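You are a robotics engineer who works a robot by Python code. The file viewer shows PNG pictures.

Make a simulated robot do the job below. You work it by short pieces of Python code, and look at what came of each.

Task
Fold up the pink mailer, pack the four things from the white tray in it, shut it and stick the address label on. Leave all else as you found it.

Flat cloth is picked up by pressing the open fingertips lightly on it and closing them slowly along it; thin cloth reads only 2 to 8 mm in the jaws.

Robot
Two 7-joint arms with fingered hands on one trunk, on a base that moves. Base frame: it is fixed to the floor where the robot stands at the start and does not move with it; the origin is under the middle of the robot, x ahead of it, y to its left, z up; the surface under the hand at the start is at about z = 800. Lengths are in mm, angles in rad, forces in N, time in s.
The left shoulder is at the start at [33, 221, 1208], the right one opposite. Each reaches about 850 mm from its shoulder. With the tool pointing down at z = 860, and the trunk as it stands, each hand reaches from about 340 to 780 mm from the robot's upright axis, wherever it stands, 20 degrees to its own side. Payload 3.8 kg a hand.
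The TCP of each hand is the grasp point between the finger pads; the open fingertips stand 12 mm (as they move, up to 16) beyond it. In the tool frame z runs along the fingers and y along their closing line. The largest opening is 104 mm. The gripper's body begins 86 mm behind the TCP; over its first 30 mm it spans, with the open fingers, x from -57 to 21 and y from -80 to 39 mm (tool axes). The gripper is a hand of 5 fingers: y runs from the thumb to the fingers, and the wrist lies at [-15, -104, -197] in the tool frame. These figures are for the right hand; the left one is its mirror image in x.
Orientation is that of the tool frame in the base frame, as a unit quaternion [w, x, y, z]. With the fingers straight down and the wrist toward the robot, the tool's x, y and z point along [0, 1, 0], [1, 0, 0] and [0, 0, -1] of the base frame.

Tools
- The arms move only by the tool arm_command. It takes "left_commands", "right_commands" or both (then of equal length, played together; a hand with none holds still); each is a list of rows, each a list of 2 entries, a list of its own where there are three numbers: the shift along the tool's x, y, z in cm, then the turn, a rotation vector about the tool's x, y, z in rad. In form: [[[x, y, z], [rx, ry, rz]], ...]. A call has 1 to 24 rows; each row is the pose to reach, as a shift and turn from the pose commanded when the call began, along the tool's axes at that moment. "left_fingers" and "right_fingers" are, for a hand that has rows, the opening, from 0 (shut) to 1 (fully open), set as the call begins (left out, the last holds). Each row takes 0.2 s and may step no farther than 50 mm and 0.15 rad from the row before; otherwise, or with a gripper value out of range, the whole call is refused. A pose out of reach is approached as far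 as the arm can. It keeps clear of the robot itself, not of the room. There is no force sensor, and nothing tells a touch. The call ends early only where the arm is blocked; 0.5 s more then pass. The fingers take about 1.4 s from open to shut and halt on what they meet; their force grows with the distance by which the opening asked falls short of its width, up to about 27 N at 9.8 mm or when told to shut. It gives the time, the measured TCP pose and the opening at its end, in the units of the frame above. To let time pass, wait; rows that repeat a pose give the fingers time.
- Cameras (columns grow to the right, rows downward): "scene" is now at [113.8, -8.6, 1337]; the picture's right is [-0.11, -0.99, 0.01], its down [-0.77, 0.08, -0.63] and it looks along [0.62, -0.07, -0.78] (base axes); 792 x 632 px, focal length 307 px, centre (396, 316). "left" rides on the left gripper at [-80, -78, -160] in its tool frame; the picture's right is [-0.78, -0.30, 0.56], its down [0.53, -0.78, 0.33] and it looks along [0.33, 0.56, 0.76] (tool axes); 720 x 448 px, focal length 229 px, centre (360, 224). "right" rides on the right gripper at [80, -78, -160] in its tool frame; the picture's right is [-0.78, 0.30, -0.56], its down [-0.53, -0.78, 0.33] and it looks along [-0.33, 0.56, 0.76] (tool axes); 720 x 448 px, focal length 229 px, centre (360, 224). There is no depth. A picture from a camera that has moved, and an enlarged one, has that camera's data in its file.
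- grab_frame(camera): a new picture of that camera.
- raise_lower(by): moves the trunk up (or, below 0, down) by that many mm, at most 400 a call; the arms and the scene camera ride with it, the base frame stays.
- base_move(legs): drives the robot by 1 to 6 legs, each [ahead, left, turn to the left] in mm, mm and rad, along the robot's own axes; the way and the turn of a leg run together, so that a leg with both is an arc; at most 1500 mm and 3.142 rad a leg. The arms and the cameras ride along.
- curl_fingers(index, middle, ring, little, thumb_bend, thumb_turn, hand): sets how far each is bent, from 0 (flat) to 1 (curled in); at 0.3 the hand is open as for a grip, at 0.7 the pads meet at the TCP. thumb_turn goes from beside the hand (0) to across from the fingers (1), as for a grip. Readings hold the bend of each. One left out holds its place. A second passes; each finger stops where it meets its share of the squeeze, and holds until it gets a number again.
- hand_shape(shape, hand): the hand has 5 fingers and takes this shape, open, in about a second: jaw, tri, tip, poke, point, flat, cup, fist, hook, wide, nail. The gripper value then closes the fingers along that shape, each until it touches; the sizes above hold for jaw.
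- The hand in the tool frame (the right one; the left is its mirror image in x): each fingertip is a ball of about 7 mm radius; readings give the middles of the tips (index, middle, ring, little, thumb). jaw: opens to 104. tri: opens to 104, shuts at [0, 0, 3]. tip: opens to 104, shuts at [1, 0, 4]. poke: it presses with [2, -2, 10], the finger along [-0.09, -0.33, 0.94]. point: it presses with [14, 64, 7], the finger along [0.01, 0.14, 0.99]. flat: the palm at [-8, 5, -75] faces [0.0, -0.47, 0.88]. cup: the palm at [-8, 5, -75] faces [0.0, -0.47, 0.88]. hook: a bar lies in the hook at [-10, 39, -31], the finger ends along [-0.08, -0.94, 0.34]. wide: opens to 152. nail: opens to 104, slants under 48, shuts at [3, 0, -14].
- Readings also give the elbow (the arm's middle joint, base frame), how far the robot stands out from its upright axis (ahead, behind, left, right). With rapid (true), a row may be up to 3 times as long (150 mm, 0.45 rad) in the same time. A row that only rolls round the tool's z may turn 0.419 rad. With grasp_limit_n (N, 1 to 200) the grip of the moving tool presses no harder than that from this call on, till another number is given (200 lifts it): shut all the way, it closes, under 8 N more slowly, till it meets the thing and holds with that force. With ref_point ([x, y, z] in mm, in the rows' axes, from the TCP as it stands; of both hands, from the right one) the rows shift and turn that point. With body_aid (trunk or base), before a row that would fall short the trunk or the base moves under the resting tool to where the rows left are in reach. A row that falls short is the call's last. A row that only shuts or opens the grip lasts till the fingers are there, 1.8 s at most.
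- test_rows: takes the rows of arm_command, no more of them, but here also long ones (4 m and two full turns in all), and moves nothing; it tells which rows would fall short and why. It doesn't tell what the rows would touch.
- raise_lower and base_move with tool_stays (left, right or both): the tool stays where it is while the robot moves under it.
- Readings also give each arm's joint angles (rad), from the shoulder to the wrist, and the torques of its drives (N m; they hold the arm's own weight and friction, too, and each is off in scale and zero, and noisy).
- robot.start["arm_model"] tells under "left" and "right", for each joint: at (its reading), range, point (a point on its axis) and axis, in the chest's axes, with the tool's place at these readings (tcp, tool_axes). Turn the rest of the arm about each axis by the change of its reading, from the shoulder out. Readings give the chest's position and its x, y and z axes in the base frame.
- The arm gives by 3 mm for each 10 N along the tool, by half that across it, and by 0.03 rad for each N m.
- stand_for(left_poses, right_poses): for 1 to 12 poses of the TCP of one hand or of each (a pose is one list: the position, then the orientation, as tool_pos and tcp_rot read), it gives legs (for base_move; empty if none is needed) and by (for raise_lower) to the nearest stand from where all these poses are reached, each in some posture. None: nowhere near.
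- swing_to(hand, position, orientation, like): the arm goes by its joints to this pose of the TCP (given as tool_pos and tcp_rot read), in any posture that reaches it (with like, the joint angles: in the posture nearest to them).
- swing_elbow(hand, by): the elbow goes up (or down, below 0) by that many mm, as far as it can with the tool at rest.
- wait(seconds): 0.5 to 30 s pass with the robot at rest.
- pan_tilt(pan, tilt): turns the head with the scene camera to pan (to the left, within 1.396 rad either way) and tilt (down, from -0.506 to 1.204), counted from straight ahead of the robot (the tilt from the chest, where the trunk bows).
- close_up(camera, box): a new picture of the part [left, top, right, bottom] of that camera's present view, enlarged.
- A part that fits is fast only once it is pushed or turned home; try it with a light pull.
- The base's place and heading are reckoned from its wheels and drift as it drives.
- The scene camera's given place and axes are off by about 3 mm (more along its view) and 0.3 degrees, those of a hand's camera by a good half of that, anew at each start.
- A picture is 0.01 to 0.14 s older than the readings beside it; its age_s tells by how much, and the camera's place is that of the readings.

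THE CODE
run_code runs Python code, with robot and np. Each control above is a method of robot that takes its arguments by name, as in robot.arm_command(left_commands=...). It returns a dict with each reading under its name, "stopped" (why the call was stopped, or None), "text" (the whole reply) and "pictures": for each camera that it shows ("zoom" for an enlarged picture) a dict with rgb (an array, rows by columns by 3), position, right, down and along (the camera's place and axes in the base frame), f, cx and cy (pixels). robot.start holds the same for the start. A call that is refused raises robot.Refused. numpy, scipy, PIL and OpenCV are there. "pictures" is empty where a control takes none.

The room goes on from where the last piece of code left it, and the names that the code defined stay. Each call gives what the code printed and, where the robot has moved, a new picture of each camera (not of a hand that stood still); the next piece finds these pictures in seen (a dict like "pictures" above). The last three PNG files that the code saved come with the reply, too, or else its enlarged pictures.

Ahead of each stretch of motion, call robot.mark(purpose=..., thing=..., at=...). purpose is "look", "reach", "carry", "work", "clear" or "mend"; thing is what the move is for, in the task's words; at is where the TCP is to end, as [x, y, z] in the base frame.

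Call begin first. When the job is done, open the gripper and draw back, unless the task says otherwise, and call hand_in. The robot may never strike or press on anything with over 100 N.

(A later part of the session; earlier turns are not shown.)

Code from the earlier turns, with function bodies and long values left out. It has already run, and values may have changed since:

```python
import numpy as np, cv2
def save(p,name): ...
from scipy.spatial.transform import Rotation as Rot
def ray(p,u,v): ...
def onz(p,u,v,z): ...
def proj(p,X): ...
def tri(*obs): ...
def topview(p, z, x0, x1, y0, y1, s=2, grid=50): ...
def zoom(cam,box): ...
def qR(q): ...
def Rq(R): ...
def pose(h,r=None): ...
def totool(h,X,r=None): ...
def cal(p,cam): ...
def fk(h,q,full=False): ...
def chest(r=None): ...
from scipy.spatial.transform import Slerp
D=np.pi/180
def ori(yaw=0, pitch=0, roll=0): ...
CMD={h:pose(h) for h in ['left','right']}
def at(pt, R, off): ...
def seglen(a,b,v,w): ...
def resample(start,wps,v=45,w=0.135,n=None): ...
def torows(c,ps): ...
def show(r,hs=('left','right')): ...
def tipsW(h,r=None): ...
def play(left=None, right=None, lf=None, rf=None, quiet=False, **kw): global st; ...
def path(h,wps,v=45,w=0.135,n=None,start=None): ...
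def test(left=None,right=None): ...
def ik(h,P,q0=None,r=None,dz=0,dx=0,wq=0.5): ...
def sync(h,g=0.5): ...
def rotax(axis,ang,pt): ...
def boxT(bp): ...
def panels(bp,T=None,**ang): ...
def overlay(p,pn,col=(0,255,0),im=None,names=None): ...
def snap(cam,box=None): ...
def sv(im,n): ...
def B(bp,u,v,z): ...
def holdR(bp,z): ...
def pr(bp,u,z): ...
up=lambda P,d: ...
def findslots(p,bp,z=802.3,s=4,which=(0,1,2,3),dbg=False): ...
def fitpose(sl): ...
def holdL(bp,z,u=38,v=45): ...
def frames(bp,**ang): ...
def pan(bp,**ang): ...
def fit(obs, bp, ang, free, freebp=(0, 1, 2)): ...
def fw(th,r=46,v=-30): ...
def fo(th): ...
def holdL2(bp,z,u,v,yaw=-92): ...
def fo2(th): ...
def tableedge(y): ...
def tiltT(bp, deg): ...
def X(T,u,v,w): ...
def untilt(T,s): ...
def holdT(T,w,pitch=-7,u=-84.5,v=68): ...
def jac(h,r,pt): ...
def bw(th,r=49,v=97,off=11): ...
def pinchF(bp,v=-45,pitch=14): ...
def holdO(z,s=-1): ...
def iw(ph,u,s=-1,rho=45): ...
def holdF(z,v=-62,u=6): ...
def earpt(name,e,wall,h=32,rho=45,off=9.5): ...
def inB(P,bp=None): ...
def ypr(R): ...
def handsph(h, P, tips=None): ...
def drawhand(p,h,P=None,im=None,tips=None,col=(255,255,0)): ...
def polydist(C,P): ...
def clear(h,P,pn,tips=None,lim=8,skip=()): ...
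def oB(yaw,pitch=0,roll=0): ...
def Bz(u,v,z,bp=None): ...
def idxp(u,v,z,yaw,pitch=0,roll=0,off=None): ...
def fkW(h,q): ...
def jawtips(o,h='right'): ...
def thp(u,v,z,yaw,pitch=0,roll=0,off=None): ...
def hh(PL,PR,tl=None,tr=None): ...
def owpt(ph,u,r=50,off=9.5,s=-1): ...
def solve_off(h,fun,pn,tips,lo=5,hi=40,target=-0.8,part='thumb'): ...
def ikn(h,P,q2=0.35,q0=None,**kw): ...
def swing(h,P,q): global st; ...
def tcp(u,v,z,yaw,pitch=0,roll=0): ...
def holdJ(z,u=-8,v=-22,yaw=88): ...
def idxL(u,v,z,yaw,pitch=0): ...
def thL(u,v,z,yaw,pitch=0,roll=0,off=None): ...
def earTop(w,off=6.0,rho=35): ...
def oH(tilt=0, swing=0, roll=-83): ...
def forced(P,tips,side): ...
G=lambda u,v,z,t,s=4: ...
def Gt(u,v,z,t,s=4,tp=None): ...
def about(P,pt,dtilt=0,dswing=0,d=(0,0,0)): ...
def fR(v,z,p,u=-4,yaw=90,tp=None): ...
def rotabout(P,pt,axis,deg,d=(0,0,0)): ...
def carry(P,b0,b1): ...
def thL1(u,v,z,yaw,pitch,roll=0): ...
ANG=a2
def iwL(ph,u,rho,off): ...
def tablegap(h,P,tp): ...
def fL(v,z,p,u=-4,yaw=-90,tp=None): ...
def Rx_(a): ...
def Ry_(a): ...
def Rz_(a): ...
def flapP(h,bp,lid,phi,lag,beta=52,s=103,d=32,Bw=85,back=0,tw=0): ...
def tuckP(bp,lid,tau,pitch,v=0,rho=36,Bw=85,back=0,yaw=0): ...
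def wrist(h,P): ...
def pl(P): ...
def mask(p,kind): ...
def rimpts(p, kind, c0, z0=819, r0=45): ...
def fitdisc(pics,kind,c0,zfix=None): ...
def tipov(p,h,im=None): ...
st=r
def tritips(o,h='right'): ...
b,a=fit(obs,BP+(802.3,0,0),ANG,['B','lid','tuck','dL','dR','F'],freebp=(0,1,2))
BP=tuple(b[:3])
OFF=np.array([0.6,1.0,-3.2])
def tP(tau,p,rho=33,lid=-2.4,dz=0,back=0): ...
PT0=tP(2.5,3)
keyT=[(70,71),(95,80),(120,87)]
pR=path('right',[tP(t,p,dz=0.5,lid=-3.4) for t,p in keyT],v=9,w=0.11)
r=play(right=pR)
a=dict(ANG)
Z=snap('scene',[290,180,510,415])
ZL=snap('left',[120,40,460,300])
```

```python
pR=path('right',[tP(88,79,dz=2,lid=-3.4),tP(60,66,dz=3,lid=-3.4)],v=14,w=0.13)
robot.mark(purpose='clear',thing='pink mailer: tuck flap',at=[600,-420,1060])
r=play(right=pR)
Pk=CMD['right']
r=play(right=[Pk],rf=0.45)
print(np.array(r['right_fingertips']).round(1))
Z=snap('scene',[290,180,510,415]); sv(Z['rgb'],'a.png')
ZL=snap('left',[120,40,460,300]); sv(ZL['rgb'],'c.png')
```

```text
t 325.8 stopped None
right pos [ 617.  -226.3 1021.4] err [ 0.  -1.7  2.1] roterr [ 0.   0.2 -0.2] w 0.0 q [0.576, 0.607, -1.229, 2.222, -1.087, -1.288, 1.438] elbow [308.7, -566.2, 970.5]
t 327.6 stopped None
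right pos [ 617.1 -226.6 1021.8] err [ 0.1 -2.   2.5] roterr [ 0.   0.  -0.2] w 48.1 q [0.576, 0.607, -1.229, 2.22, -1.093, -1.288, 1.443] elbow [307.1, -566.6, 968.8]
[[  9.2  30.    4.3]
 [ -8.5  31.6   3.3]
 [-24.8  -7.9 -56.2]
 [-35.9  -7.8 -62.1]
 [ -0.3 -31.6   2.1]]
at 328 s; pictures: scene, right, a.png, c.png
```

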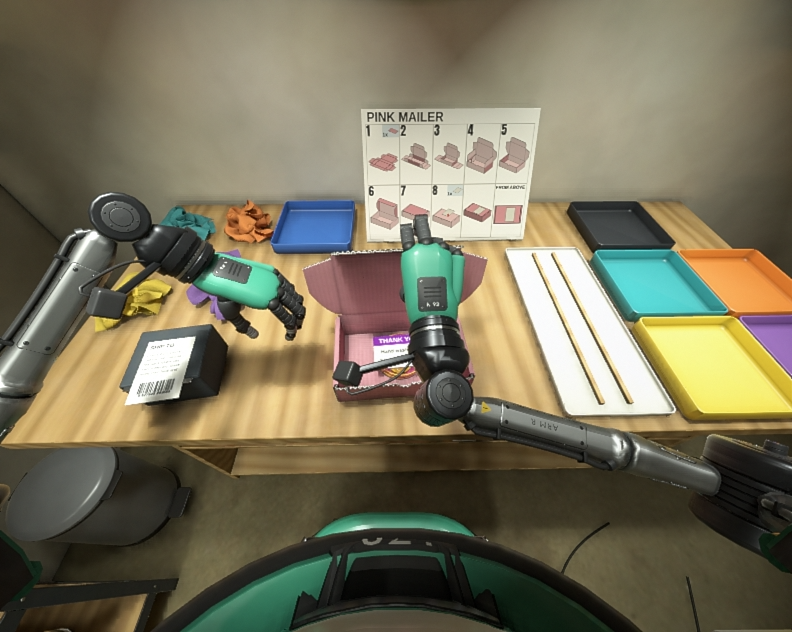

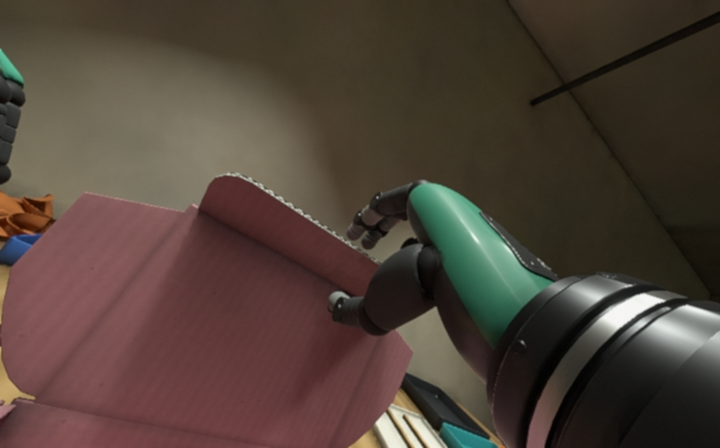

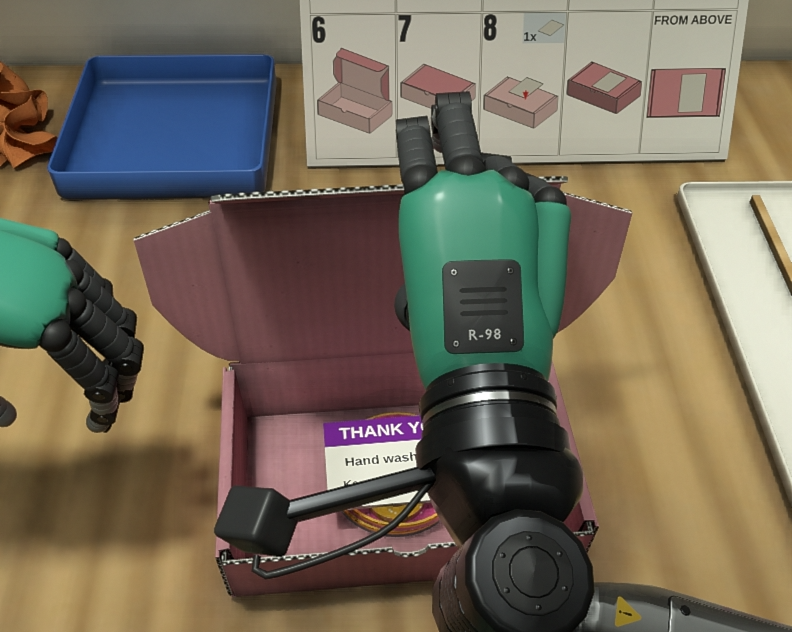

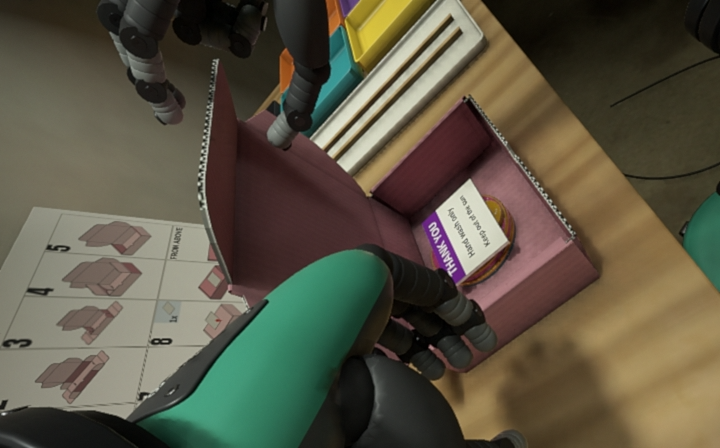

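```python
obs=[(Z,135,240,'dL',245,154.5),(Z,632,212,'dR',245,-154.5),(Z,232,598,'floor',-72,114,-1),(Z,229,364,'B',131,112),(Z,222,559,'F',-131,112.5),(Z,592,532,'F',-131,-112.5),(Z,250,416,'floor',70,107,1),(Z,240,196,'tuck',321,83),
(ZL,229,288,'lid',268,104.5),(ZL,371,193,'B',131,-112),(ZL,469,97,'F',-131,-112.5),(ZL,576,236,'F',-131,112.5),(ZL,598,277,'floor',-72,116,-1),(ZL,201,190,'tuck',321,83),(ZL,216,62,'tuck',321,-83)]
ANG['tuck']=52
b,a=fit(obs,BP+(802.3,0,0),ANG,['B','lid','tuck','F'],freebp=(0,1,2))
BP=tuple(b[:3]); ANG.update({k:a[k] for k in ['B','lid','tuck','F']})
def keysF(h,bp,Bw,l0,beta=55,s=103,d=31):
    K=[(l0,0,0,0,36),(l0,0,0,0,0),(l0,8,-12,0,0),(l0,25,-15,0,0),(l0,55,-2,0,0),(l0,80,14,0,0),(l0+4,96,24,0,0),(20,96,24,-3,0),(38,96,24,-9,0),(54,96,24,-16,0)]
    return K,[flapP(h,bp,l,ph,lag,beta=beta,s=s,d=d,Bw=Bw,tw=tw,back=bk) for l,ph,lag,tw,bk in K]
K,PR_=keysF('right',BP,ANG['B'],ANG['lid']); K,PL_=keysF('left',BP,ANG['B'],ANG['lid'])
qr=ql=None
for k,P,Q in zip(K,PR_,PL_):
    qr,e,pts=(ikn('right',P,dx=-135) if qr is None else ik('right',P,q0=qr,dx=-135)); ql,e2,pts2=(ikn('left',Q,dx=-135) if ql is None else ik('left',Q,q0=ql,dx=-135))
    a=dict(ANG); a.update(lid=k[0],dL=k[1],dR=k[1]); pn=pan(BP,**a)
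    print(np.round(k),P[0].round(0),ypr(P[1]),wrist('right',P).round(0),qr.round(2),round(e,1),'|',ql.round(2),round(e2,1),hh(Q,P,tritips(0,'left'),tritips(0)),clear('right',P,pn,tritips(0.03),lim=12,skip=('dR',)))
```

```text
bp [ 562.3 -210.9    4.5  802.3    0.     0. ] {'B': 87.8, 'lid': -4.2, 'tuck': 54.1, 'F': 86.6} res [1.3 1.5 0.8 1.3 1.  0.5 1.7 1.6 3.4 2.  3.1 4.4 0.5 0.3 0.7]
[-4.  0.  0.  0. 36.] [ 663. -362.  997.] [ 0.  -7.8 34.7] [ 587. -493. 1160.] [ 1.    0.35 -0.27  1.19  0.94 -1.39  0.34] 0.0 | [ 0.84  0.35 -0.21  1.47  0.79 -1.42  0.58] 0.0 ('indexT', 'indexT', 283.0) {}
[-4.  0.  0.  0.  0.] [ 658. -341.  967.] [ 0.  -7.8 34.7] [ 582. -473. 1131.] [ 0.93  0.33 -0.29  1.22  0.91 -1.34  0.36] 0.0 | [ 0.79  0.32 -0.24  1.47  0.75 -1.36  0.59] 0.0 ('indexT', 'indexT', 241.7) {}
[ -4.   8. -12.   0.   0.] [ 653. -341.  968.] [-7.8  4.3 33.9] [ 519. -442. 1116.] [ 0.7   0.33 -0.25  1.58  0.6  -1.19  0.65] 0.0 | [ 0.61  0.29 -0.25  1.75  0.39 -1.26  0.86] 0.0 ('cam', 'cam', 224.0) {}
[ -4.  25. -15.   0.   0.] [ 643. -339.  969.] [-24.3   8.1  32.1] [ 479. -384. 1114.] [ 0.6   0.25 -0.3   1.76  0.15 -1.27  1.02] 0.0 | [ 0.55  0.2  -0.35  1.85 -0.06 -1.37  1.19] 0.0 ('cam', 'cam', 134.0) {}
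[-4. 55. -2.  0.  0.] [ 630. -329.  970.] [-52.8  -2.2  29.7] [ 482. -321. 1138.] [ 0.68  0.09 -0.36  1.71 -0.18 -1.6   1.37] 0.0 | [ 0.65  0.02 -0.4   1.74 -0.34 -1.7   1.5 ] 0.0 ('cam', 'cam', 78.3) {}
[-4. 80. 14.  0.  0.] [ 624. -317.  971.] [-76.2 -15.3  28.7] [ 498. -298. 1155.] [ 0.74 -0.05 -0.31  1.62 -0.27 -1.78  1.62] 0.0 | [ 0.71 -0.13 -0.34  1.63 -0.42 -1.86  1.74] 0.0 ('wrist', 'wrist', 92.6) {}
[-0. 96. 24.  0.  0.] [ 615. -310.  969.] [-91.3 -23.7  32.6] [ 483. -290. 1148.] [ 0.67 -0.11 -0.28  1.68 -0.35 -1.78  1.82] 0.0 | [ 0.65 -0.19 -0.32  1.68 -0.5  -1.85  1.95] 0.0 ('wrist', 'wrist', 74.1) {}
[20 96 24 -3  0] [ 580. -312.  953.] [-93.9 -27.2  55.6] [ 388. -297. 1066.] [ 0.28  0.03 -0.4   2.   -0.48 -1.36  2.06] 0.0 | [ 0.31 -0.01 -0.52  1.96 -0.67 -1.51  2.24] 0.0 ('wrist', 'wrist', 72.3) {}
[38 96 24 -9  0] [ 555. -314.  928.] [-108.8  -42.7   79. ] [ 334. -299.  955.] [ 0.03  0.19 -0.49  1.97 -0.94 -0.88  2.65] 0.0 | [ 0.15  0.2  -0.71  1.91 -1.07 -1.22  2.82] 0.0 ('wrist', 'wrist', 68.8) {}
[ 54  96  24 -16   0] [ 541. -315.  901.] [110.9 176.7  76.6] [ 327. -298.  839.] [-0.16 -0.14 -0.24  1.89 -1.57 -0.38  3.  ] 63.5 | [-0.07  0.01 -0.52  1.85 -1.57 -0.88  3.  ] 70.4 ('wrist', 'wrist', 65.1) {'F': ('little', -5.5), 'eFR': ('little', -5.5), 'oR': ('little', -8.8), 'tR': ('ring', -4.5), 'iR': ('little', -2.1)}
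at 328 s; pictures: none, as the robot has not moved
```

```python
def keysF(h,bp,Bw,l0,beta=55,s=103,d=31,lag=24,tw=15):
    K=[(l0,0,0,0,36),(l0,0,0,0,0),(l0,8,-12,0,0),(l0,25,-15,0,0),(l0,55,-2,0,0),(l0,80,lag-10,0,0),(l0+4,96,lag,0,0),(20,96,lag,tw*0.2,0),(38,96,lag,tw*0.55,0),(52,96,lag,tw,0)]
    return K,[flapP(h,bp,l,ph,lg,beta=beta,s=s,d=d,Bw=Bw,tw=t,back=bk) for l,ph,lg,t,bk in K]
for beta,tw in ((60,15),(68,10)):
    print('beta',beta)
    K,PR_=keysF('right',BP,ANG['B'],ANG['lid'],beta=beta,tw=tw,lag=22); K,PL_=keysF('left',BP,ANG['B'],ANG['lid'],beta=beta,tw=tw,lag=22)
    qr=ql=None
    for k,P,Q in zip(K,PR_,PL_):
        qr,e,pts=(ikn('right',P,dx=-135) if qr is None else ik('right',P,q0=qr,dx=-135)); ql,e2,pts2=(ikn('left',Q,dx=-135) if ql is None else ik('left',Q,q0=ql,dx=-135))
        a=dict(ANG); a.update(lid=k[0],dL=k[1],dR=k[1]); pn=pan(BP,**a)
        print(np.round(k),P[0].round(0),P[1][:,2].round(2),wrist('right',P).round(0),qr.round(2),round(e,1),'|',ql.round(2),round(e2,1),hh(Q,P,tritips(0,'left'),tritips(0)),clear('right',P,pn,tritips(0.03),lim=12,skip=('dR',)))
print('open at end',clear('right',PR_[-1],pn,tritips(0.25),lim=12,skip=('dR',)))
```

```text
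beta 60
[-4.  0.  0.  0. 36.] [ 663. -359.  999.] [-0.14  0.49 -0.86] [ 587. -477. 1172.] [ 1.02  0.35 -0.32  1.21  0.88 -1.42  0.36] 0.0 | [ 0.88  0.35 -0.26  1.46  0.74 -1.46  0.59] 0.0 ('indexT', 'indexT', 276.9) {}
[-4.  0.  0.  0.  0.] [ 658. -341.  968.] [-0.14  0.49 -0.86] [ 582. -459. 1141.] [ 0.96  0.33 -0.33  1.24  0.86 -1.36  0.37] 0.0 | [ 0.83  0.33 -0.29  1.47  0.7  -1.4   0.6 ] 0.0 ('indexT', 'indexT', 240.9) {}
[ -4.   8. -12.   0.   0.] [ 653. -341.  968.] [ 0.14  0.47 -0.87] [ 521. -429. 1125.] [ 0.74  0.35 -0.31  1.57  0.56 -1.23  0.66] 0.0 | [ 0.65  0.32 -0.31  1.73  0.36 -1.3   0.87] 0.0 ('cam', 'cam', 193.6) {}
[ -4.  25. -15.   0.   0.] [ 643. -339.  969.] [ 0.32  0.35 -0.88] [ 484. -373. 1122.] [ 0.66  0.28 -0.36  1.73  0.14 -1.32  1.02] 0.0 | [ 0.62  0.23 -0.41  1.82 -0.05 -1.44  1.19] 0.0 ('cam', 'cam', 107.0) {}
[-4. 55. -2.  0.  0.] [ 630. -329.  971.] [ 0.31  0.28 -0.91] [ 494. -312. 1147.] [ 0.75  0.11 -0.41  1.65 -0.14 -1.67  1.37] 0.0 | [ 0.73  0.04 -0.44  1.68 -0.29 -1.78  1.49] 0.0 ('cam', 'cam', 59.2) {}
[-4. 80. 12.  0.  0.] [ 624. -317.  971.] [ 0.32  0.32 -0.89] [ 513. -287. 1163.] [ 0.82 -0.03 -0.36  1.53 -0.25 -1.85  1.64] 0.0 | [ 0.79 -0.1  -0.37  1.54 -0.38 -1.94  1.76] 0.0 ('wrist', 'wrist', 71.8) {'tuck': ('thumb', 9.5)}
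[-0. 96. 22.  0.  0.] [ 616. -309.  969.] [ 0.44  0.36 -0.82] [ 500. -283. 1159.] [ 0.75 -0.09 -0.32  1.59 -0.3  -1.87  1.84] 0.0 | [ 0.73 -0.17 -0.34  1.59 -0.44 -1.94  1.97] 0.0 ('wrist', 'wrist', 61.9) {'tuck': ('thumb', 6.9)}
[20. 96. 22.  3.  0.] [ 581. -312.  953.] [ 0.66  0.38 -0.65] [ 414. -291. 1101.] [ 0.43  0.02 -0.4   1.93 -0.39 -1.62  1.99] 0.0 | [ 0.44 -0.05 -0.49  1.9  -0.55 -1.73  2.15] 0.0 ('wrist', 'wrist', 64.0) {'tuck': ('thumb', 3.9)}
[38. 96. 22.  8.  0.] [ 556. -314.  929.] [ 0.78  0.4  -0.48] [ 361. -297. 1038.] [ 0.19  0.13 -0.46  2.05 -0.51 -1.32  2.19] 0.0 | [ 0.24  0.08 -0.61  2.   -0.69 -1.5   2.38] 0.0 ('wrist', 'wrist', 67.8) {'tuck': ('thumb', -1.2)}
[52 96 22 15  0] [ 542. -315.  907.] [ 0.83  0.41 -0.37] [ 335. -301.  990.] [ 0.07  0.19 -0.48  2.05 -0.63 -1.12  2.37] 0.0 | [ 0.15  0.16 -0.66  2.   -0.81 -1.36  2.57] 0.0 ('wrist', 'wrist', 72.9) {'tuck': ('thumb', -6.4)}
beta 68
[-4.  0.  0.  0. 36.] [ 663. -354. 1001.] [-0.13  0.37 -0.92] [ 586. -448. 1189.] [ 1.07  0.35 -0.41  1.23  0.81 -1.45  0.38] 0.0 | [ 0.95  0.35 -0.36  1.45  0.66 -1.51  0.59] 0.0 ('cam', 'cam', 222.0) {}
[-4.  0.  0.  0.  0.] [ 658. -341.  968.] [-0.13  0.37 -0.92] [ 582. -435. 1155.] [ 1.    0.34 -0.42  1.25  0.78 -1.39  0.39] 0.0 | [ 0.89  0.34 -0.38  1.46  0.63 -1.45  0.61] 0.0 ('cam', 'cam', 195.0) {}
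[ -4.   8. -12.   0.   0.] [ 653. -341.  968.] [ 0.13  0.34 -0.93] [ 524. -408. 1137.] [ 0.81  0.38 -0.41  1.57  0.51 -1.28  0.67] 0.0 | [ 0.73  0.35 -0.42  1.71  0.32 -1.38  0.87] 0.0 ('cam', 'cam', 145.0) {}
[ -4.  25. -15.   0.   0.] [ 643. -338.  969.] [ 0.27  0.24 -0.93] [ 493. -354. 1133.] [ 0.75  0.32 -0.47  1.69  0.13 -1.41  1.02] 0.0 | [ 0.72  0.27 -0.51  1.76 -0.03 -1.54  1.17] 0.0 ('cam', 'cam', 64.0) {}
[-4. 55. -2.  0.  0.] [ 631. -329.  971.] [ 0.21  0.2  -0.96] [ 514. -297. 1158.] [ 0.87  0.13 -0.5   1.54 -0.08 -1.77  1.35] 0.0 | [ 0.85  0.07 -0.51  1.56 -0.21 -1.89  1.48] 0.0 ('cam', 'cam', 28.3) {'tuck': ('thumb', 10.1)}
[-4. 80. 12.  0.  0.] [ 625. -317.  971.] [ 0.2   0.28 -0.94] [ 540. -280. 1175.] [ 0.94 -0.01 -0.41  1.38 -0.15 -1.95  1.64] 0.0 | [ 0.88 -0.17 -0.3   1.4  -0.41 -2.01  1.67] 0.0 ('wrist', 'wrist', 62.7) {'tuck': ('thumb', 1.6)}
[-0. 96. 22.  0.  0.] [ 616. -309.  970.] [ 0.32  0.36 -0.88] [ 528. -284. 1173.] [ 0.87 -0.06 -0.34  1.45 -0.19 -1.98  1.85] 0.0 | [ 0.81 -0.25 -0.23  1.47 -0.48 -2.01  1.88] 0.0 ('wrist', 'wrist', 67.6) {'tuck': ('thumb', -1.0)}
[20. 96. 22.  2.  0.] [ 581. -312.  953.] [ 0.57  0.39 -0.72] [ 434. -292. 1120.] [ 0.54  0.05 -0.41  1.87 -0.27 -1.76  1.99] 0.0 | [ 0.48 -0.15 -0.4   1.85 -0.56 -1.8   2.02] 0.0 ('wrist', 'wrist', 69.1) {'tuck': ('thumb', -2.7)}
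[38. 96. 22.  6.  0.] [ 556. -314.  930.] [ 0.73  0.4  -0.55] [ 372. -298. 1055.] [ 0.27  0.16 -0.48  2.04 -0.4  -1.45  2.17] 0.0 | [ 0.24 -0.02 -0.53  2.   -0.67 -1.54  2.25] 0.0 ('wrist', 'wrist', 71.8) {'tuck': ('thumb', -5.5)}
[52 96 22 10  0] [ 542. -315.  907.] [ 0.81  0.42 -0.41] [ 340. -302. 1000.] [ 0.12  0.24 -0.52  2.06 -0.55 -1.21  2.37] 0.0 | [ 0.11  0.08 -0.6   2.01 -0.8  -1.34  2.47] 0.0 ('wrist', 'wrist', 75.3) {'tuck': ('thumb', -7.9)}
open at end {'tuck': ('thumb', -10.8)}
at 328 s; pictures: none, as the robot has not moved
```

```python
def keysF(h,bp,Bw,l0,beta=55,s=103,d=31,lag=14,tw=8,ph=93,lend=52):
    K=[(l0,0,0,0,38),(l0,0,0,0,0),(l0,7,-10,0,0),(l0,25,-12,0,0),(l0,52,-3,0,0),(l0,76,lag-6,0,0),(l0+5,ph,lag,0,0),(20,ph,lag,tw*0.2,0),(38,ph,lag,tw*0.55,0),(lend,ph,lag,tw,0)]
    return K,[flapP(h,bp,l,p_,lg,beta=beta,s=s,d=d,Bw=Bw,tw=t,back=bk) for l,p_,lg,t,bk in K]
for kw in (dict(beta=54,tw=9,s=98,d=35,lag=15),):
  for dx,dz in ((-135,0),(-175,0)):
    print(kw,dx,dz)
    K,PR_=keysF('right',BP,ANG['B'],ANG['lid'],**kw); K,PL_=keysF('left',BP,ANG['B'],ANG['lid'],**kw)
    qr=ql=None
    for k,P,Q in zip(K,PR_,PL_):
        qr,e,pts=(ikn('right',P,dx=dx,dz=dz) if qr is None else ik('right',P,q0=qr,dx=dx,dz=dz)); ql,e2,pts2=(ikn('left',Q,dx=dx,dz=dz) if ql is None else ik('left',Q,q0=ql,dx=dx,dz=dz))
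        a=dict(ANG); a.update(lid=k[0],dL=k[1],dR=k[1]); pn=pan(BP,**a)
        print(np.round(k),P[0].round(0),wrist('right',P).round(0),qr.round(2),round(e,1),'|',ql.round(2),round(e2,1),hh(Q,P,tritips(0,'left'),tritips(0)),clear('right',P,pn,tritips(0.03),lim=12,skip=('dR',)))
print('open at end',clear('right',PR_[-1],pn,tritips(0.25),lim=12,skip=('dR',)))
```

```text
{'beta': 54, 'tw': 9, 's': 98, 'd': 35, 'lag': 15} -135 0
[-4.  0.  0.  0. 38.] [ 663. -367.  993.] [ 587. -502. 1154.] [ 0.99  0.35 -0.24  1.18  0.95 -1.39  0.32] 0.0 | [ 0.82  0.35 -0.19  1.47  0.8  -1.42  0.56] 0.0 ('indexT', 'indexT', 294.5) {}
[-4.  0.  0.  0.  0.] [ 658. -345.  962.] [ 582. -480. 1124.] [ 0.92  0.32 -0.26  1.21  0.92 -1.34  0.34] 0.0 | [ 0.77  0.32 -0.22  1.47  0.76 -1.35  0.57] 0.0 ('indexT', 'indexT', 249.8) {}
[ -4.   7. -10.   0.   0.] [ 653. -345.  963.] [ 527. -454. 1112.] [ 0.72  0.33 -0.23  1.53  0.67 -1.2   0.59] 0.0 | [ 0.6   0.29 -0.22  1.72  0.46 -1.25  0.81] 0.0 ('cam', 'cam', 248.5) {}
[ -4.  25. -12.   0.   0.] [ 641. -343.  964.] [ 484. -397. 1113.] [ 0.6   0.25 -0.27  1.74  0.22 -1.27  0.98] 0.0 | [ 0.54  0.2  -0.31  1.85  0.01 -1.37  1.16] 0.0 ('cam', 'cam', 160.2) {}
[-4. 52. -3.  0.  0.] [ 628. -333.  966.] [ 476. -332. 1130.] [ 0.64  0.11 -0.34  1.75 -0.14 -1.55  1.34] 0.0 | [ 0.61  0.04 -0.39  1.79 -0.32 -1.66  1.47] 0.0 ('cam', 'cam', 92.2) {}
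[-4. 76.  9.  0.  0.] [ 620. -321.  966.] [ 487. -294. 1144.] [ 0.7  -0.02 -0.35  1.66 -0.3  -1.74  1.6 ] 0.0 | [ 0.68 -0.1  -0.38  1.67 -0.46 -1.83  1.72] 0.0 ('wrist', 'wrist', 82.3) {}
[ 1. 93. 15.  0.  0.] [ 609. -311.  964.] [ 472. -265. 1134.] [ 0.65 -0.09 -0.38  1.68 -0.46 -1.78  1.86] 0.0 | [ 0.64 -0.17 -0.41  1.65 -0.6  -1.87  1.99] 0.0 ('wrist', 'wrist', 21.5) {}
[20. 93. 15.  2.  0.] [ 578. -313.  947.] [ 396. -271. 1070.] [ 0.36  0.04 -0.48  1.94 -0.57 -1.51  2.08] 0.0 | [ 0.38 -0.04 -0.57  1.88 -0.73 -1.65  2.23] 0.0 ('wrist', 'wrist', 22.1) {}
[38. 93. 15.  5.  0.] [ 555. -315.  923.] [ 348. -275.  996.] [ 0.16  0.16 -0.56  1.99 -0.78 -1.23  2.41] 0.0 | [ 0.23  0.1  -0.7   1.91 -0.93 -1.46  2.56] 0.0 ('wrist', 'wrist', 23.1) {}
[52 93 15  9  0] [ 543. -316.  900.] [ 326. -278.  937.] [ 0.08  0.24 -0.61  1.92 -1.01 -1.08  2.74] 0.0 | [ 0.18  0.18 -0.78  1.84 -1.1  -1.37  2.84] 0.0 ('wrist', 'wrist', 24.5) {'F': ('little', 4.4), 'tuck': ('thumb', 7.6), 'eFR': ('little', 6.5), 'oR': ('little', 3.5), 'tR': ('little', 5.9), 'iR': ('little', 9.2)}
{'beta': 54, 'tw': 9, 's': 98, 'd': 35, 'lag': 15} -175 0
[-4.  0.  0.  0. 38.] [ 663. -367.  993.] [ 587. -502. 1154.] [ 1.19  0.35 -0.43  0.86  1.08 -1.26  0.24] 0.0 | [ 0.97  0.35 -0.28  1.23  0.85 -1.32  0.52] 0.0 ('indexT', 'indexT', 294.5) {}
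[-4.  0.  0.  0.  0.] [ 658. -345.  962.] [ 582. -480. 1124.] [ 1.12  0.33 -0.44  0.91  1.06 -1.21  0.26] 0.0 | [ 0.92  0.32 -0.31  1.24  0.82 -1.26  0.53] 0.0 ('indexT', 'indexT', 249.8) {}
[ -4.   7. -10.   0.   0.] [ 653. -345.  963.] [ 527. -454. 1112.] [ 0.89  0.39 -0.41  1.31  0.79 -1.07  0.61] 0.0 | [ 0.74  0.31 -0.3   1.52  0.51 -1.17  0.81] 0.0 ('cam', 'cam', 248.5) {}
[ -4.  25. -12.   0.   0.] [ 641. -343.  964.] [ 484. -397. 1113.] [ 0.77  0.34 -0.41  1.55  0.32 -1.17  1.07] 0.0 | [ 0.67  0.23 -0.36  1.67  0.06 -1.3   1.2 ] 0.0 ('cam', 'cam', 160.2) {}
[-4. 52. -3.  0.  0.] [ 628. -333.  966.] [ 476. -332. 1130.] [ 0.8   0.21 -0.47  1.56 -0.01 -1.48  1.46] 0.0 | [ 0.74  0.07 -0.43  1.61 -0.24 -1.59  1.53] 0.0 ('cam', 'cam', 92.2) {}
[-4. 76.  9.  0.  0.] [ 620. -321.  966.] [ 487. -294. 1144.] [ 0.86  0.07 -0.46  1.47 -0.14 -1.68  1.72] 0.0 | [ 0.81 -0.07 -0.4   1.48 -0.36 -1.77  1.79] 0.0 ('wrist', 'wrist', 82.3) {}
[ 1. 93. 15.  0.  0.] [ 609. -311.  964.] [ 472. -265. 1134.] [ 0.81  0.01 -0.47  1.49 -0.28 -1.74  1.98] 0.0 | [ 0.78 -0.14 -0.42  1.46 -0.5  -1.82  2.06] 0.0 ('wrist', 'wrist', 21.5) {}
[20. 93. 15.  2.  0.] [ 578. -313.  947.] [ 396. -271. 1070.] [ 0.53  0.14 -0.55  1.78 -0.43 -1.52  2.2 ] 0.0 | [ 0.52 -0.01 -0.57  1.73 -0.65 -1.63  2.28] 0.0 ('wrist', 'wrist', 22.1) {}
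[38. 93. 15.  5.  0.] [ 555. -315.  923.] [ 348. -275.  996.] [ 0.34  0.25 -0.63  1.85 -0.66 -1.27  2.51] 0.0 | [ 0.36  0.11 -0.7   1.78 -0.84 -1.44  2.59] 0.0 ('wrist', 'wrist', 23.1) {}
[52 93 15  9  0] [ 543. -316.  900.] [ 326. -278.  937.] [ 0.27  0.3  -0.7   1.79 -0.9  -1.13  2.8 ] 0.0 | [ 0.3   0.17 -0.78  1.71 -1.02 -1.35  2.86] 0.0 ('wrist', 'wrist', 24.5) {'F': ('little', 4.4), 'tuck': ('thumb', 7.6), 'eFR': ('little', 6.5), 'oR': ('little', 3.5), 'tR': ('little', 5.9), 'iR': ('little', 9.2)}
open at end {'F': ('little', 4.4), 'tuck': ('thumb', 7.1), 'eFR': ('little', 6.5), 'oR': ('little', 3.5), 'tR': ('little', 5.9), 'iR': ('little', 9.2)}
at 328 s; pictures: none, as the robot has not moved
```

```python
def basemove(legs):
    global st
    x0,y0,h0=st['robot x, y, heading']; old={h:pose(h) for h in CMD}
    r=robot.base_move(legs=legs); st=r
    x1,y1,h1=r['robot x, y, heading']; M=Rz_((h1-h0)/D)
    for h in CMD:
        CMD[h]=(CMD[h][0]+pose(h)[0]-old[h][0],M@CMD[h][1])
    print(r['stopped'],r['robot x, y, heading'],r['chest position']); show(r); return r
robot.mark(purpose='reach',thing='pink mailer: the two dust flaps',at=[663,-367,993])
r=basemove([[-145,0,0]])
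r=robot.hand_shape(shape='tri',hand='left'); st=r
print(np.array(r['left_fingertips']).round(1))
Z=snap('scene',[290,160,510,350]); sv(overlay(Z,pan(BP,**ANG)),'a.png')
ZR=snap('right',[130,150,480,400]); sv(overlay(ZR,pan(BP,**ANG)),'b.png')
ZL=snap('left',[60,100,360,320]); sv(overlay(ZL,pan(BP,**ANG)),'c.png')
```

```text
None [-4.1, -198.9, 0.001] [-1.9, -200.4, 1195.7]
t 329.1 stopped None
left pos [398.6  -4.7 923.9] err [-2.4  0.2 -0.5] roterr [ 0.  -0.1 -0.2] w 42.8 q [0.4, 0.764, -0.195, 2.0, 1.452, -1.651, -0.909] elbow [128.6, 214.8, 995.1]
right pos [ 472.2 -225.8 1019.3] err [ 0.1 -2.   2.5] roterr [ 0.   0.3 -0.5] w 48.1 q [0.576, 0.607, -1.229, 2.22, -1.093, -1.288, 1.443] elbow [163.6, -567.4, 969.0]
[[ -9.1  58.4   3. ]
 [  7.7  58.2   3.6]
 [ 24.7  -7.4 -53. ]
 [ 35.5  -9.1 -57.5]
 [ -0.3 -59.7   2.5]]
at 331 s; pictures: scene, right, left, a.png, b.png, c.png
```

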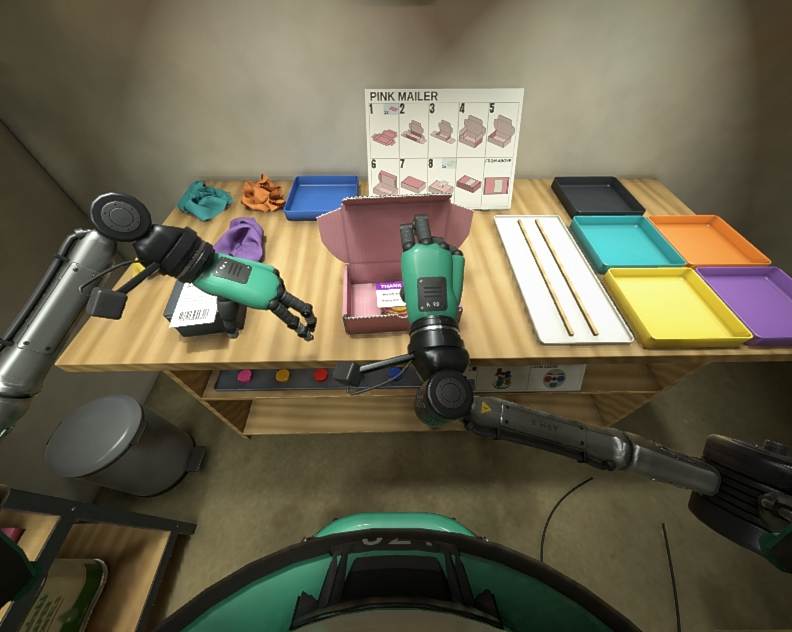

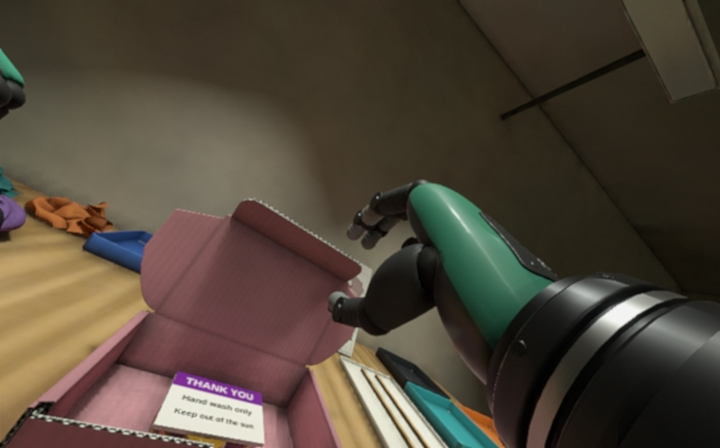

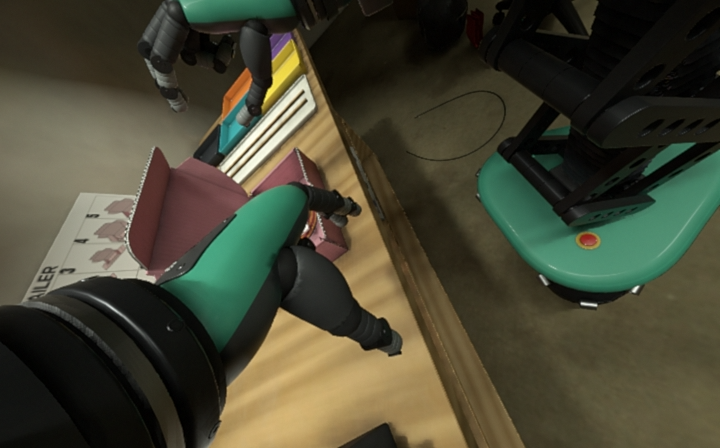

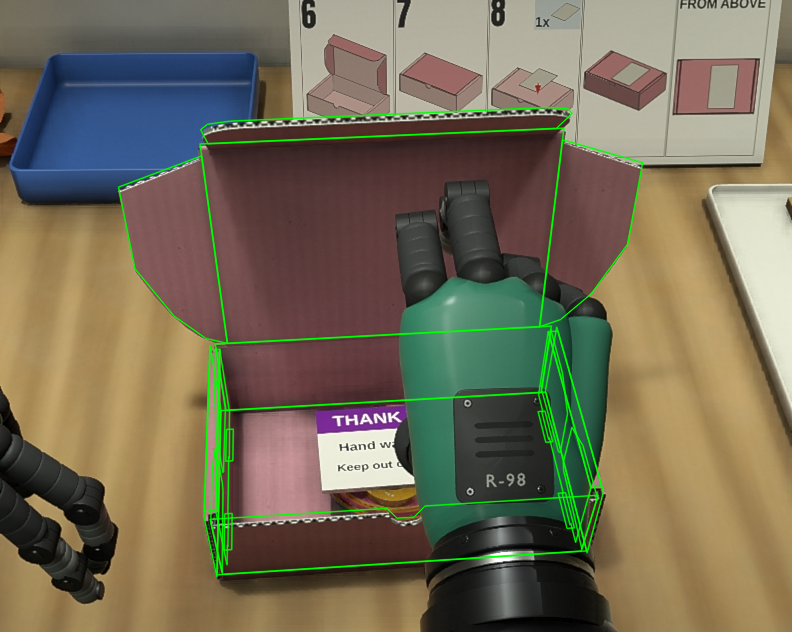

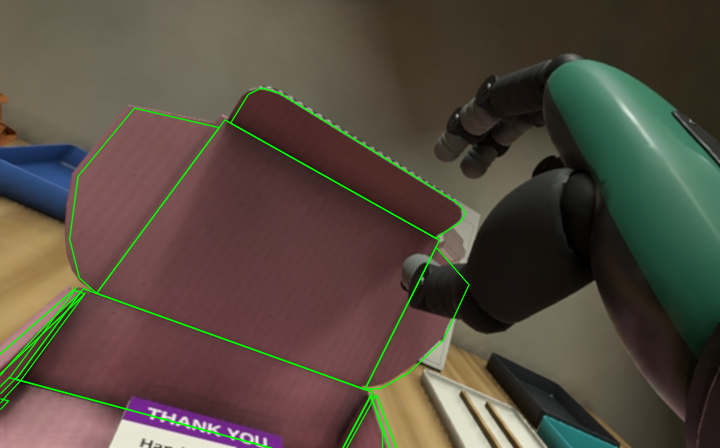

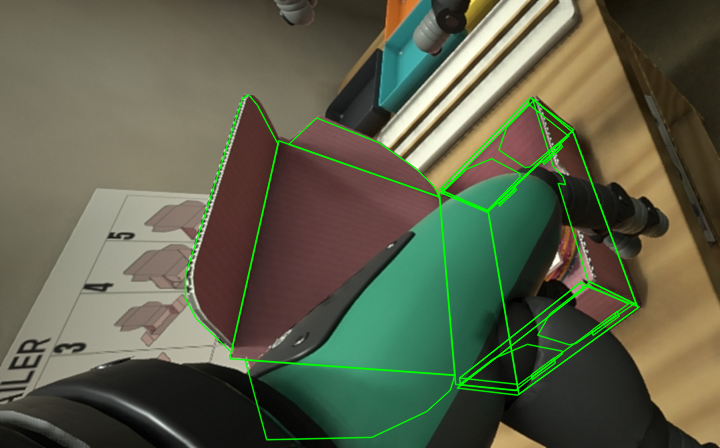

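```python
KW=dict(beta=54,tw=9,s=98,d=35,lag=17)
K,PR_=keysF('right',BP,ANG['B'],ANG['lid'],**KW); K,PL_=keysF('left',BP,ANG['B'],ANG['lid'],**KW)
pnB=pan(BP,**ANG)
def mid(Pa,Pb,t,pos): return (np.array(pos,float),Slerp([0,1],Rot.from_matrix(np.array([Pa[1],Pb[1]])))(t).as_matrix())
def fP(h,bk): return flapP(h,BP,ANG['lid'],0,0,beta=54,s=98,d=35,Bw=ANG['B'],back=bk)
wR=[mid(CMD['right'],PR_[0],0.55,(555,-375,1025)),mid(CMD['right'],PR_[0],0.93,fP('right',62)[0]+[-12,0,0]),fP('right',44)]
wL=[mid(CMD['left'],PL_[0],0.55,(530,-15,995)),mid(CMD['left'],PL_[0],0.93,fP('left',62)[0]+[-12,0,0]),fP('left',44)]
n=max(len(path('right',wR)),len(path('left',wL)))
pR=path('right',wR,n=n); pL=path('left',wL,n=n); print(n)
for i,(P,Q) in enumerate(zip(pR,pL)):
    print(P[0].round(0),Q[0].round(0),clear('right',P,pnB,tritips(0.4),lim=15),clear('left',Q,pnB,tritips(max(0.33,1-0.14*i),'left'),lim=15),hh(Q,P,tritips(0.5,'left'),tritips(0.4))[2])
test(pL,pR)
```

```text
13
[ 484. -245. 1018.] [419.  -6. 934.] {} {} 154.4
[ 495. -266. 1019.] [437.  -8. 944.] {} {} 185.9
[ 507. -287. 1020.] [455.  -9. 954.] {} {} 217.5
[ 518. -308. 1021.] [473. -11. 964.] {} {} 242.0
[ 530. -330. 1023.] [491. -12. 974.] {} {} 263.7
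[ 542. -351. 1024.] [509. -13. 984.] {} {} 285.4
[ 553. -372. 1025.] [527. -15. 994.] {} {} 307.7
[ 572. -376. 1023.] [547. -17. 998.] {} {} 313.1
[ 592. -377. 1020.] [ 566.  -19. 1001.] {} {} 315.1
[ 612. -379. 1018.] [ 586.  -22. 1005.] {} {} 316.5
[ 632. -380. 1015.] [ 605.  -24. 1008.] {} {} 318.2
[ 652. -381. 1013.] [ 625.  -26. 1012.] {} {} 320.2
[ 664. -371.  998.] [638. -37. 998.] {} {} 302.1
every row is in reach
left fingertips at the last pose, as now bent (base frame): [[690.0, -44.0, 996.0], [688.0, -31.0, 985.0], [623.0, 12.0, 1030.0], [621.0, 25.0, 1028.0], [572.0, -45.0, 1004.0]]
right fingertips at the last pose, as now bent (base frame): [[689.0, -363.0, 1001.0], [690.0, -378.0, 991.0], [660.0, -428.0, 1034.0], [660.0, -441.0, 1032.0], [629.0, -376.0, 1004.0]]
at 333 s; pictures: scene
```

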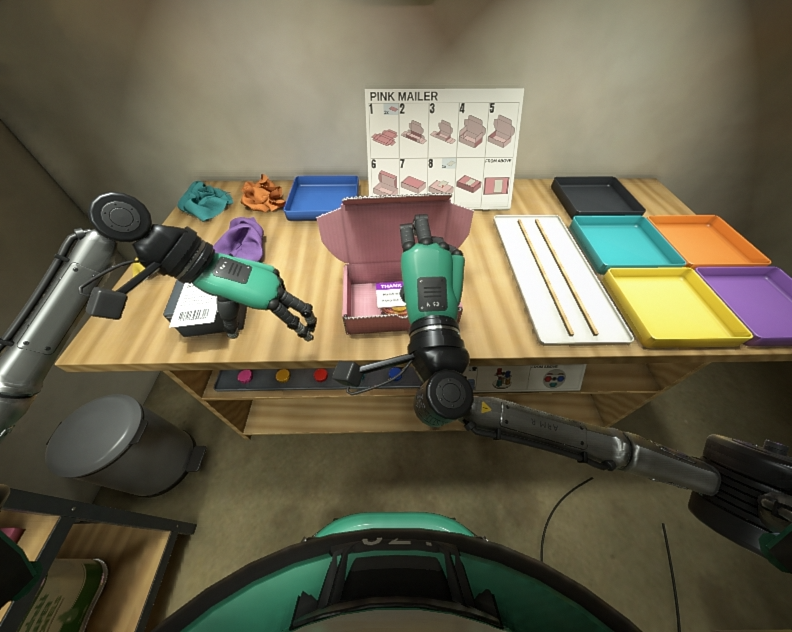

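```python
r=play(pL,pR,lf=0.33,rf=0.33)
Z=snap('scene',[270,140,530,350]); sv(overlay(Z,pnB),'a.png')
ZR=snap('right',[130,150,480,440]); sv(overlay(ZR,pnB),'b.png')
ZL=snap('left',[240,150,590,440]); sv(overlay(ZL,pnB),'c.png')
```

```text
t 337.9 stopped None
left pos [630.2 -40.6 999.4] err [-7.3 -3.6  1.6] roterr [ 0.2 -0.2 -0.2] w 34.5 q [0.866, 0.428, -0.284, 1.449, 0.88, -1.367, 0.611] elbow [241.7, 133.1, 1019.6]
right pos [ 660.4 -374.9 1002.7] err [-3.4 -4.   4.9] roterr [ 0.2 -0.1 -0.3] w 34.8 q [1.255, 0.656, -0.902, 1.124, 1.491, -1.087, 0.419] elbow [263.8, -582.5, 1109.7]
at 338 s; pictures: scene, right, left, a.png, b.png, c.png
```

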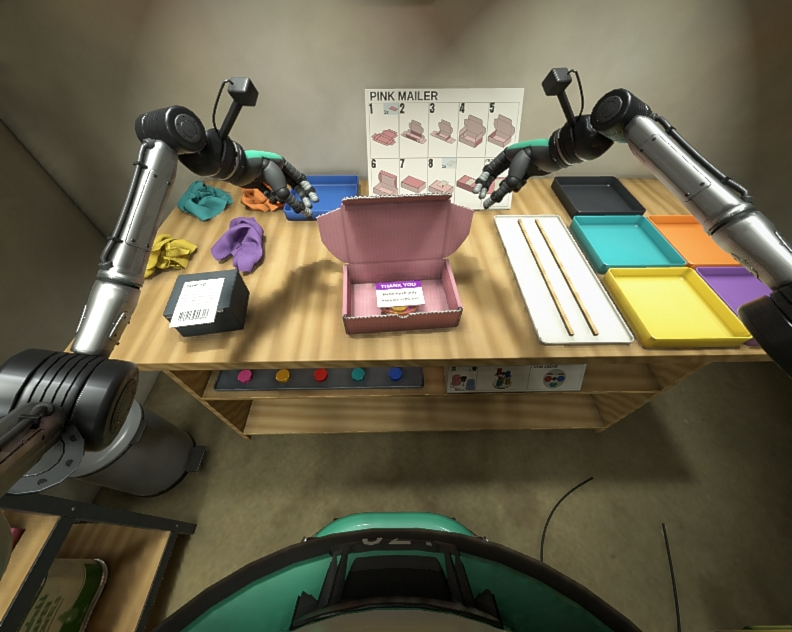

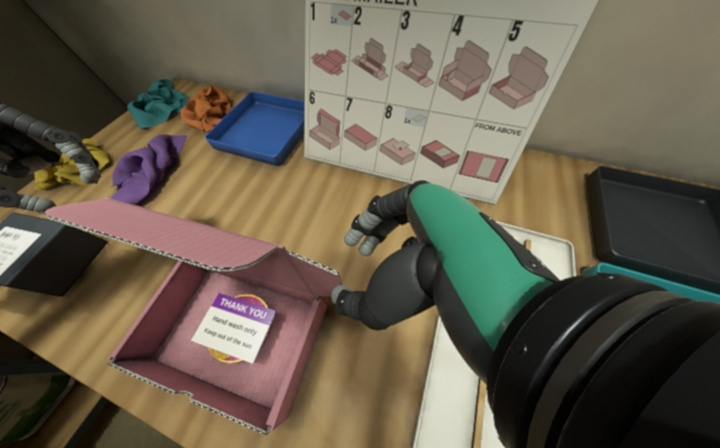

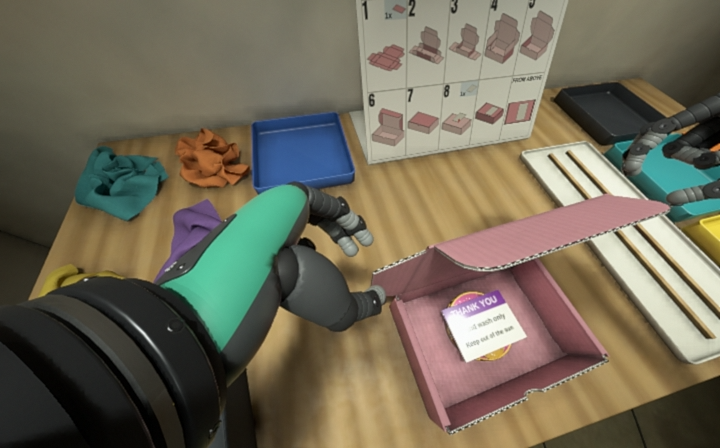

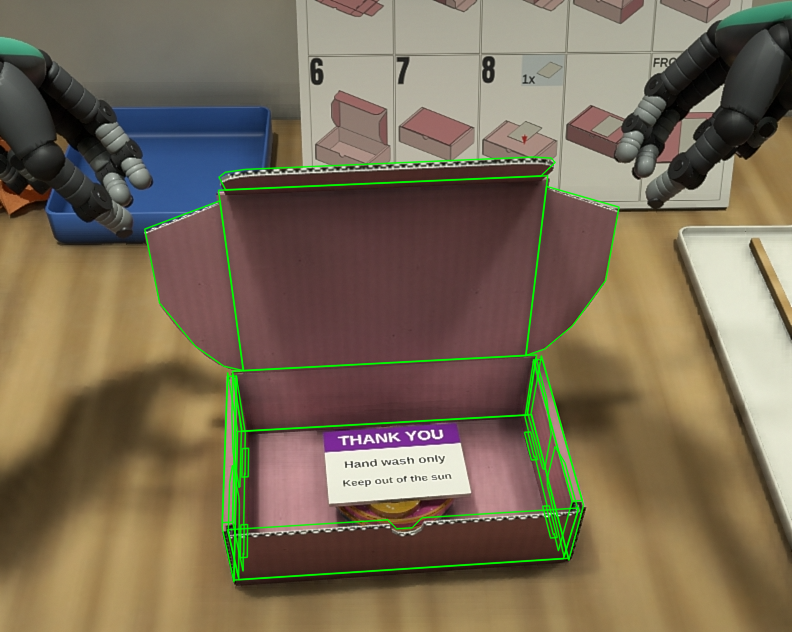

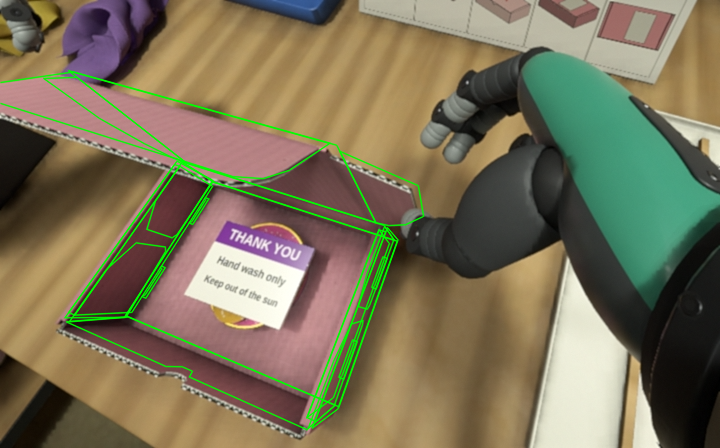

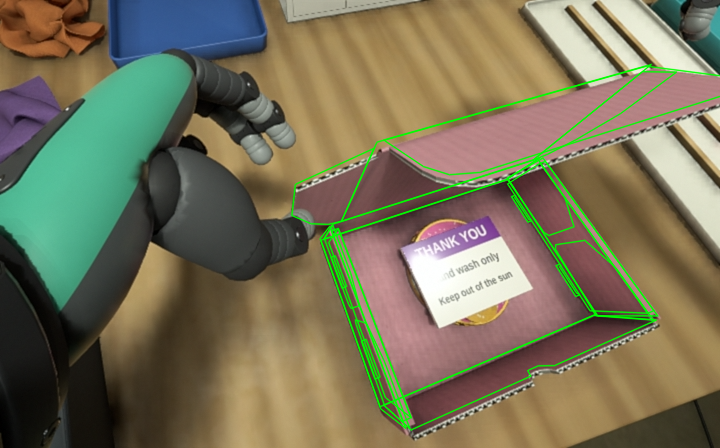

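```python
for h in CMD: CMD[h]=(pose(h)[0],CMD[h][1])
R2=snap('right',[255,225,365,335]); L2=snap('left',[355,225,465,335]); sv(R2['rgb'],'a.png'); sv(L2['rgb'],'b.png')
sv(np.vstack([overlay(R2,pnB),overlay(L2,pnB)]),'c.png')
```

```text
at 338 s; pictures: a.png, b.png, c.png
```

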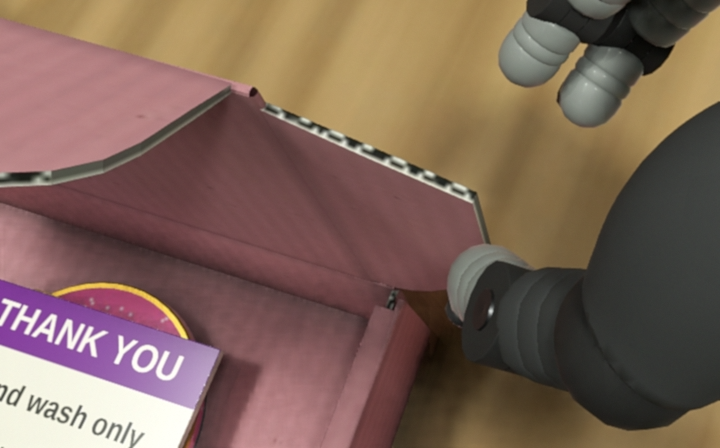

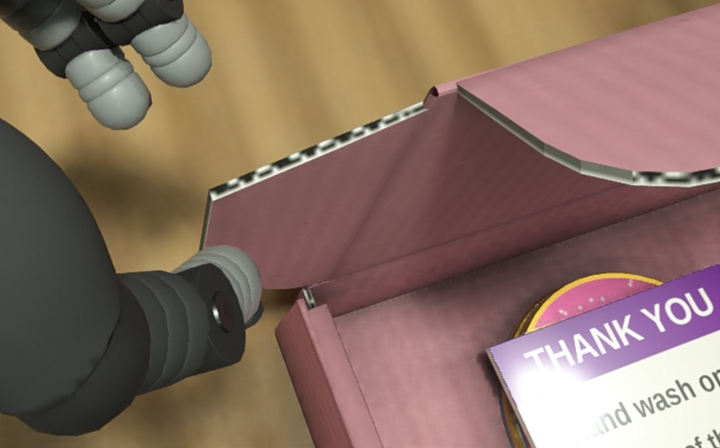

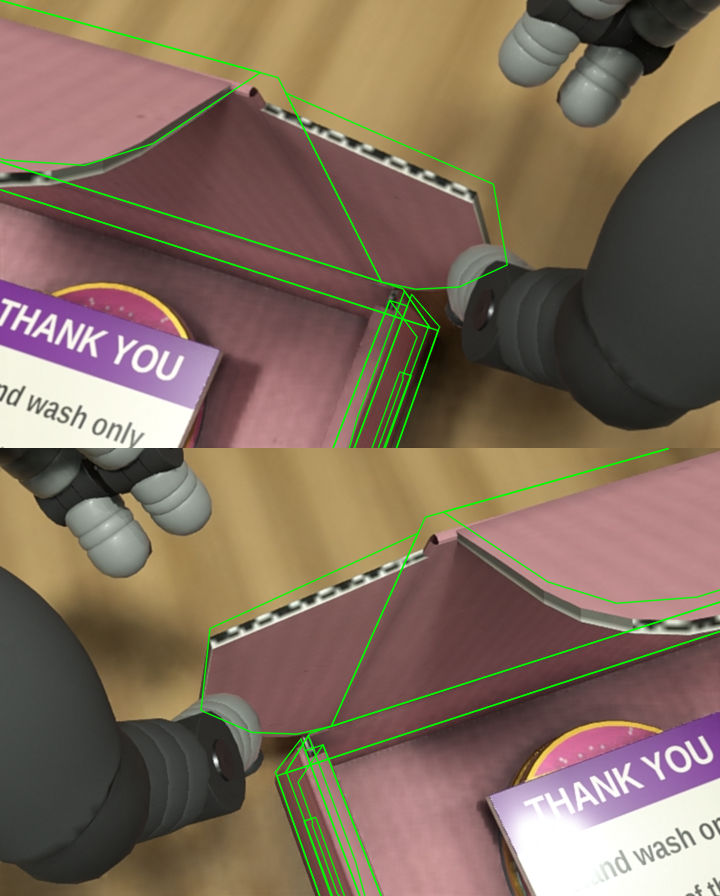

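```python
obs=[(R2,474,195,'dR',245,-154.5),(R2,265,106,'dR',261,-104.5),(R2,252,93,'lid',268,-104.5),(R2,392,291,'B',131,-111),(R2,368,316,'floor',70,-107,1),
(L2,211,194,'dL',245,154.5),(L2,424,105,'dL',261,104.5),(L2,434,93,'lid',268,104.5),(L2,306,290,'B',131,111),
(ZR,60,329,'F',-131,112.5),(ZR,300,437,'F',-131,-112.5),(ZL,412,436,'F',-131,112.5),(ZL,658,324,'F',-131,-112.5),
(Z,146,232,'dL',245,154.5),(Z,618,211,'dR',245,-154.5),(Z,237,583,'floor',-72,114,-1),(Z,567,562,'floor',-72,-114,-1)]
b,a=fit(obs,BP+(802.3,0,0),ANG,['B','lid','dL','dR','F'],freebp=(0,1,2))
BP=tuple(b[:3]); ANG.update({k:a[k] for k in ['B','lid','dL','dR','F']}); pnB=pan(BP,**ANG)
sv(np.vstack([overlay(R2,pnB),overlay(L2,pnB)]),'c.png')
K,PR_=keysF('right',BP,ANG['B'],ANG['lid'],**KW); K,PL_=keysF('left',BP,ANG['B'],ANG['lid'],**KW)
test(PL_[1:],PR_[1:])
```

```text
bp [ 561.6 -209.3    4.7  802.3    0.     0. ] {'B': 88.5, 'lid': -3.3, 'dL': -1.0, 'dR': 0.9, 'F': 83.4} res [ 1.5  1.1  1.8  0.7 17.5  1.1  1.   1.1  1.6  1.5  2.   1.9  1.5  3.1
  0.5  1.5  2.4]
every row is in reach
left fingertips at the last pose, as now bent (base frame): [[535.0, -82.0, 903.0], [531.0, -85.0, 885.0], [466.0, -104.0, 884.0], [456.0, -105.0, 874.0], [523.0, -132.0, 899.0]]
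right fingertips at the last pose, as now bent (base frame): [[555.0, -335.0, 904.0], [551.0, -335.0, 886.0], [483.0, -325.0, 885.0], [475.0, -326.0, 876.0], [536.0, -289.0, 900.0]]
at 338 s; pictures: scene, c.png
```

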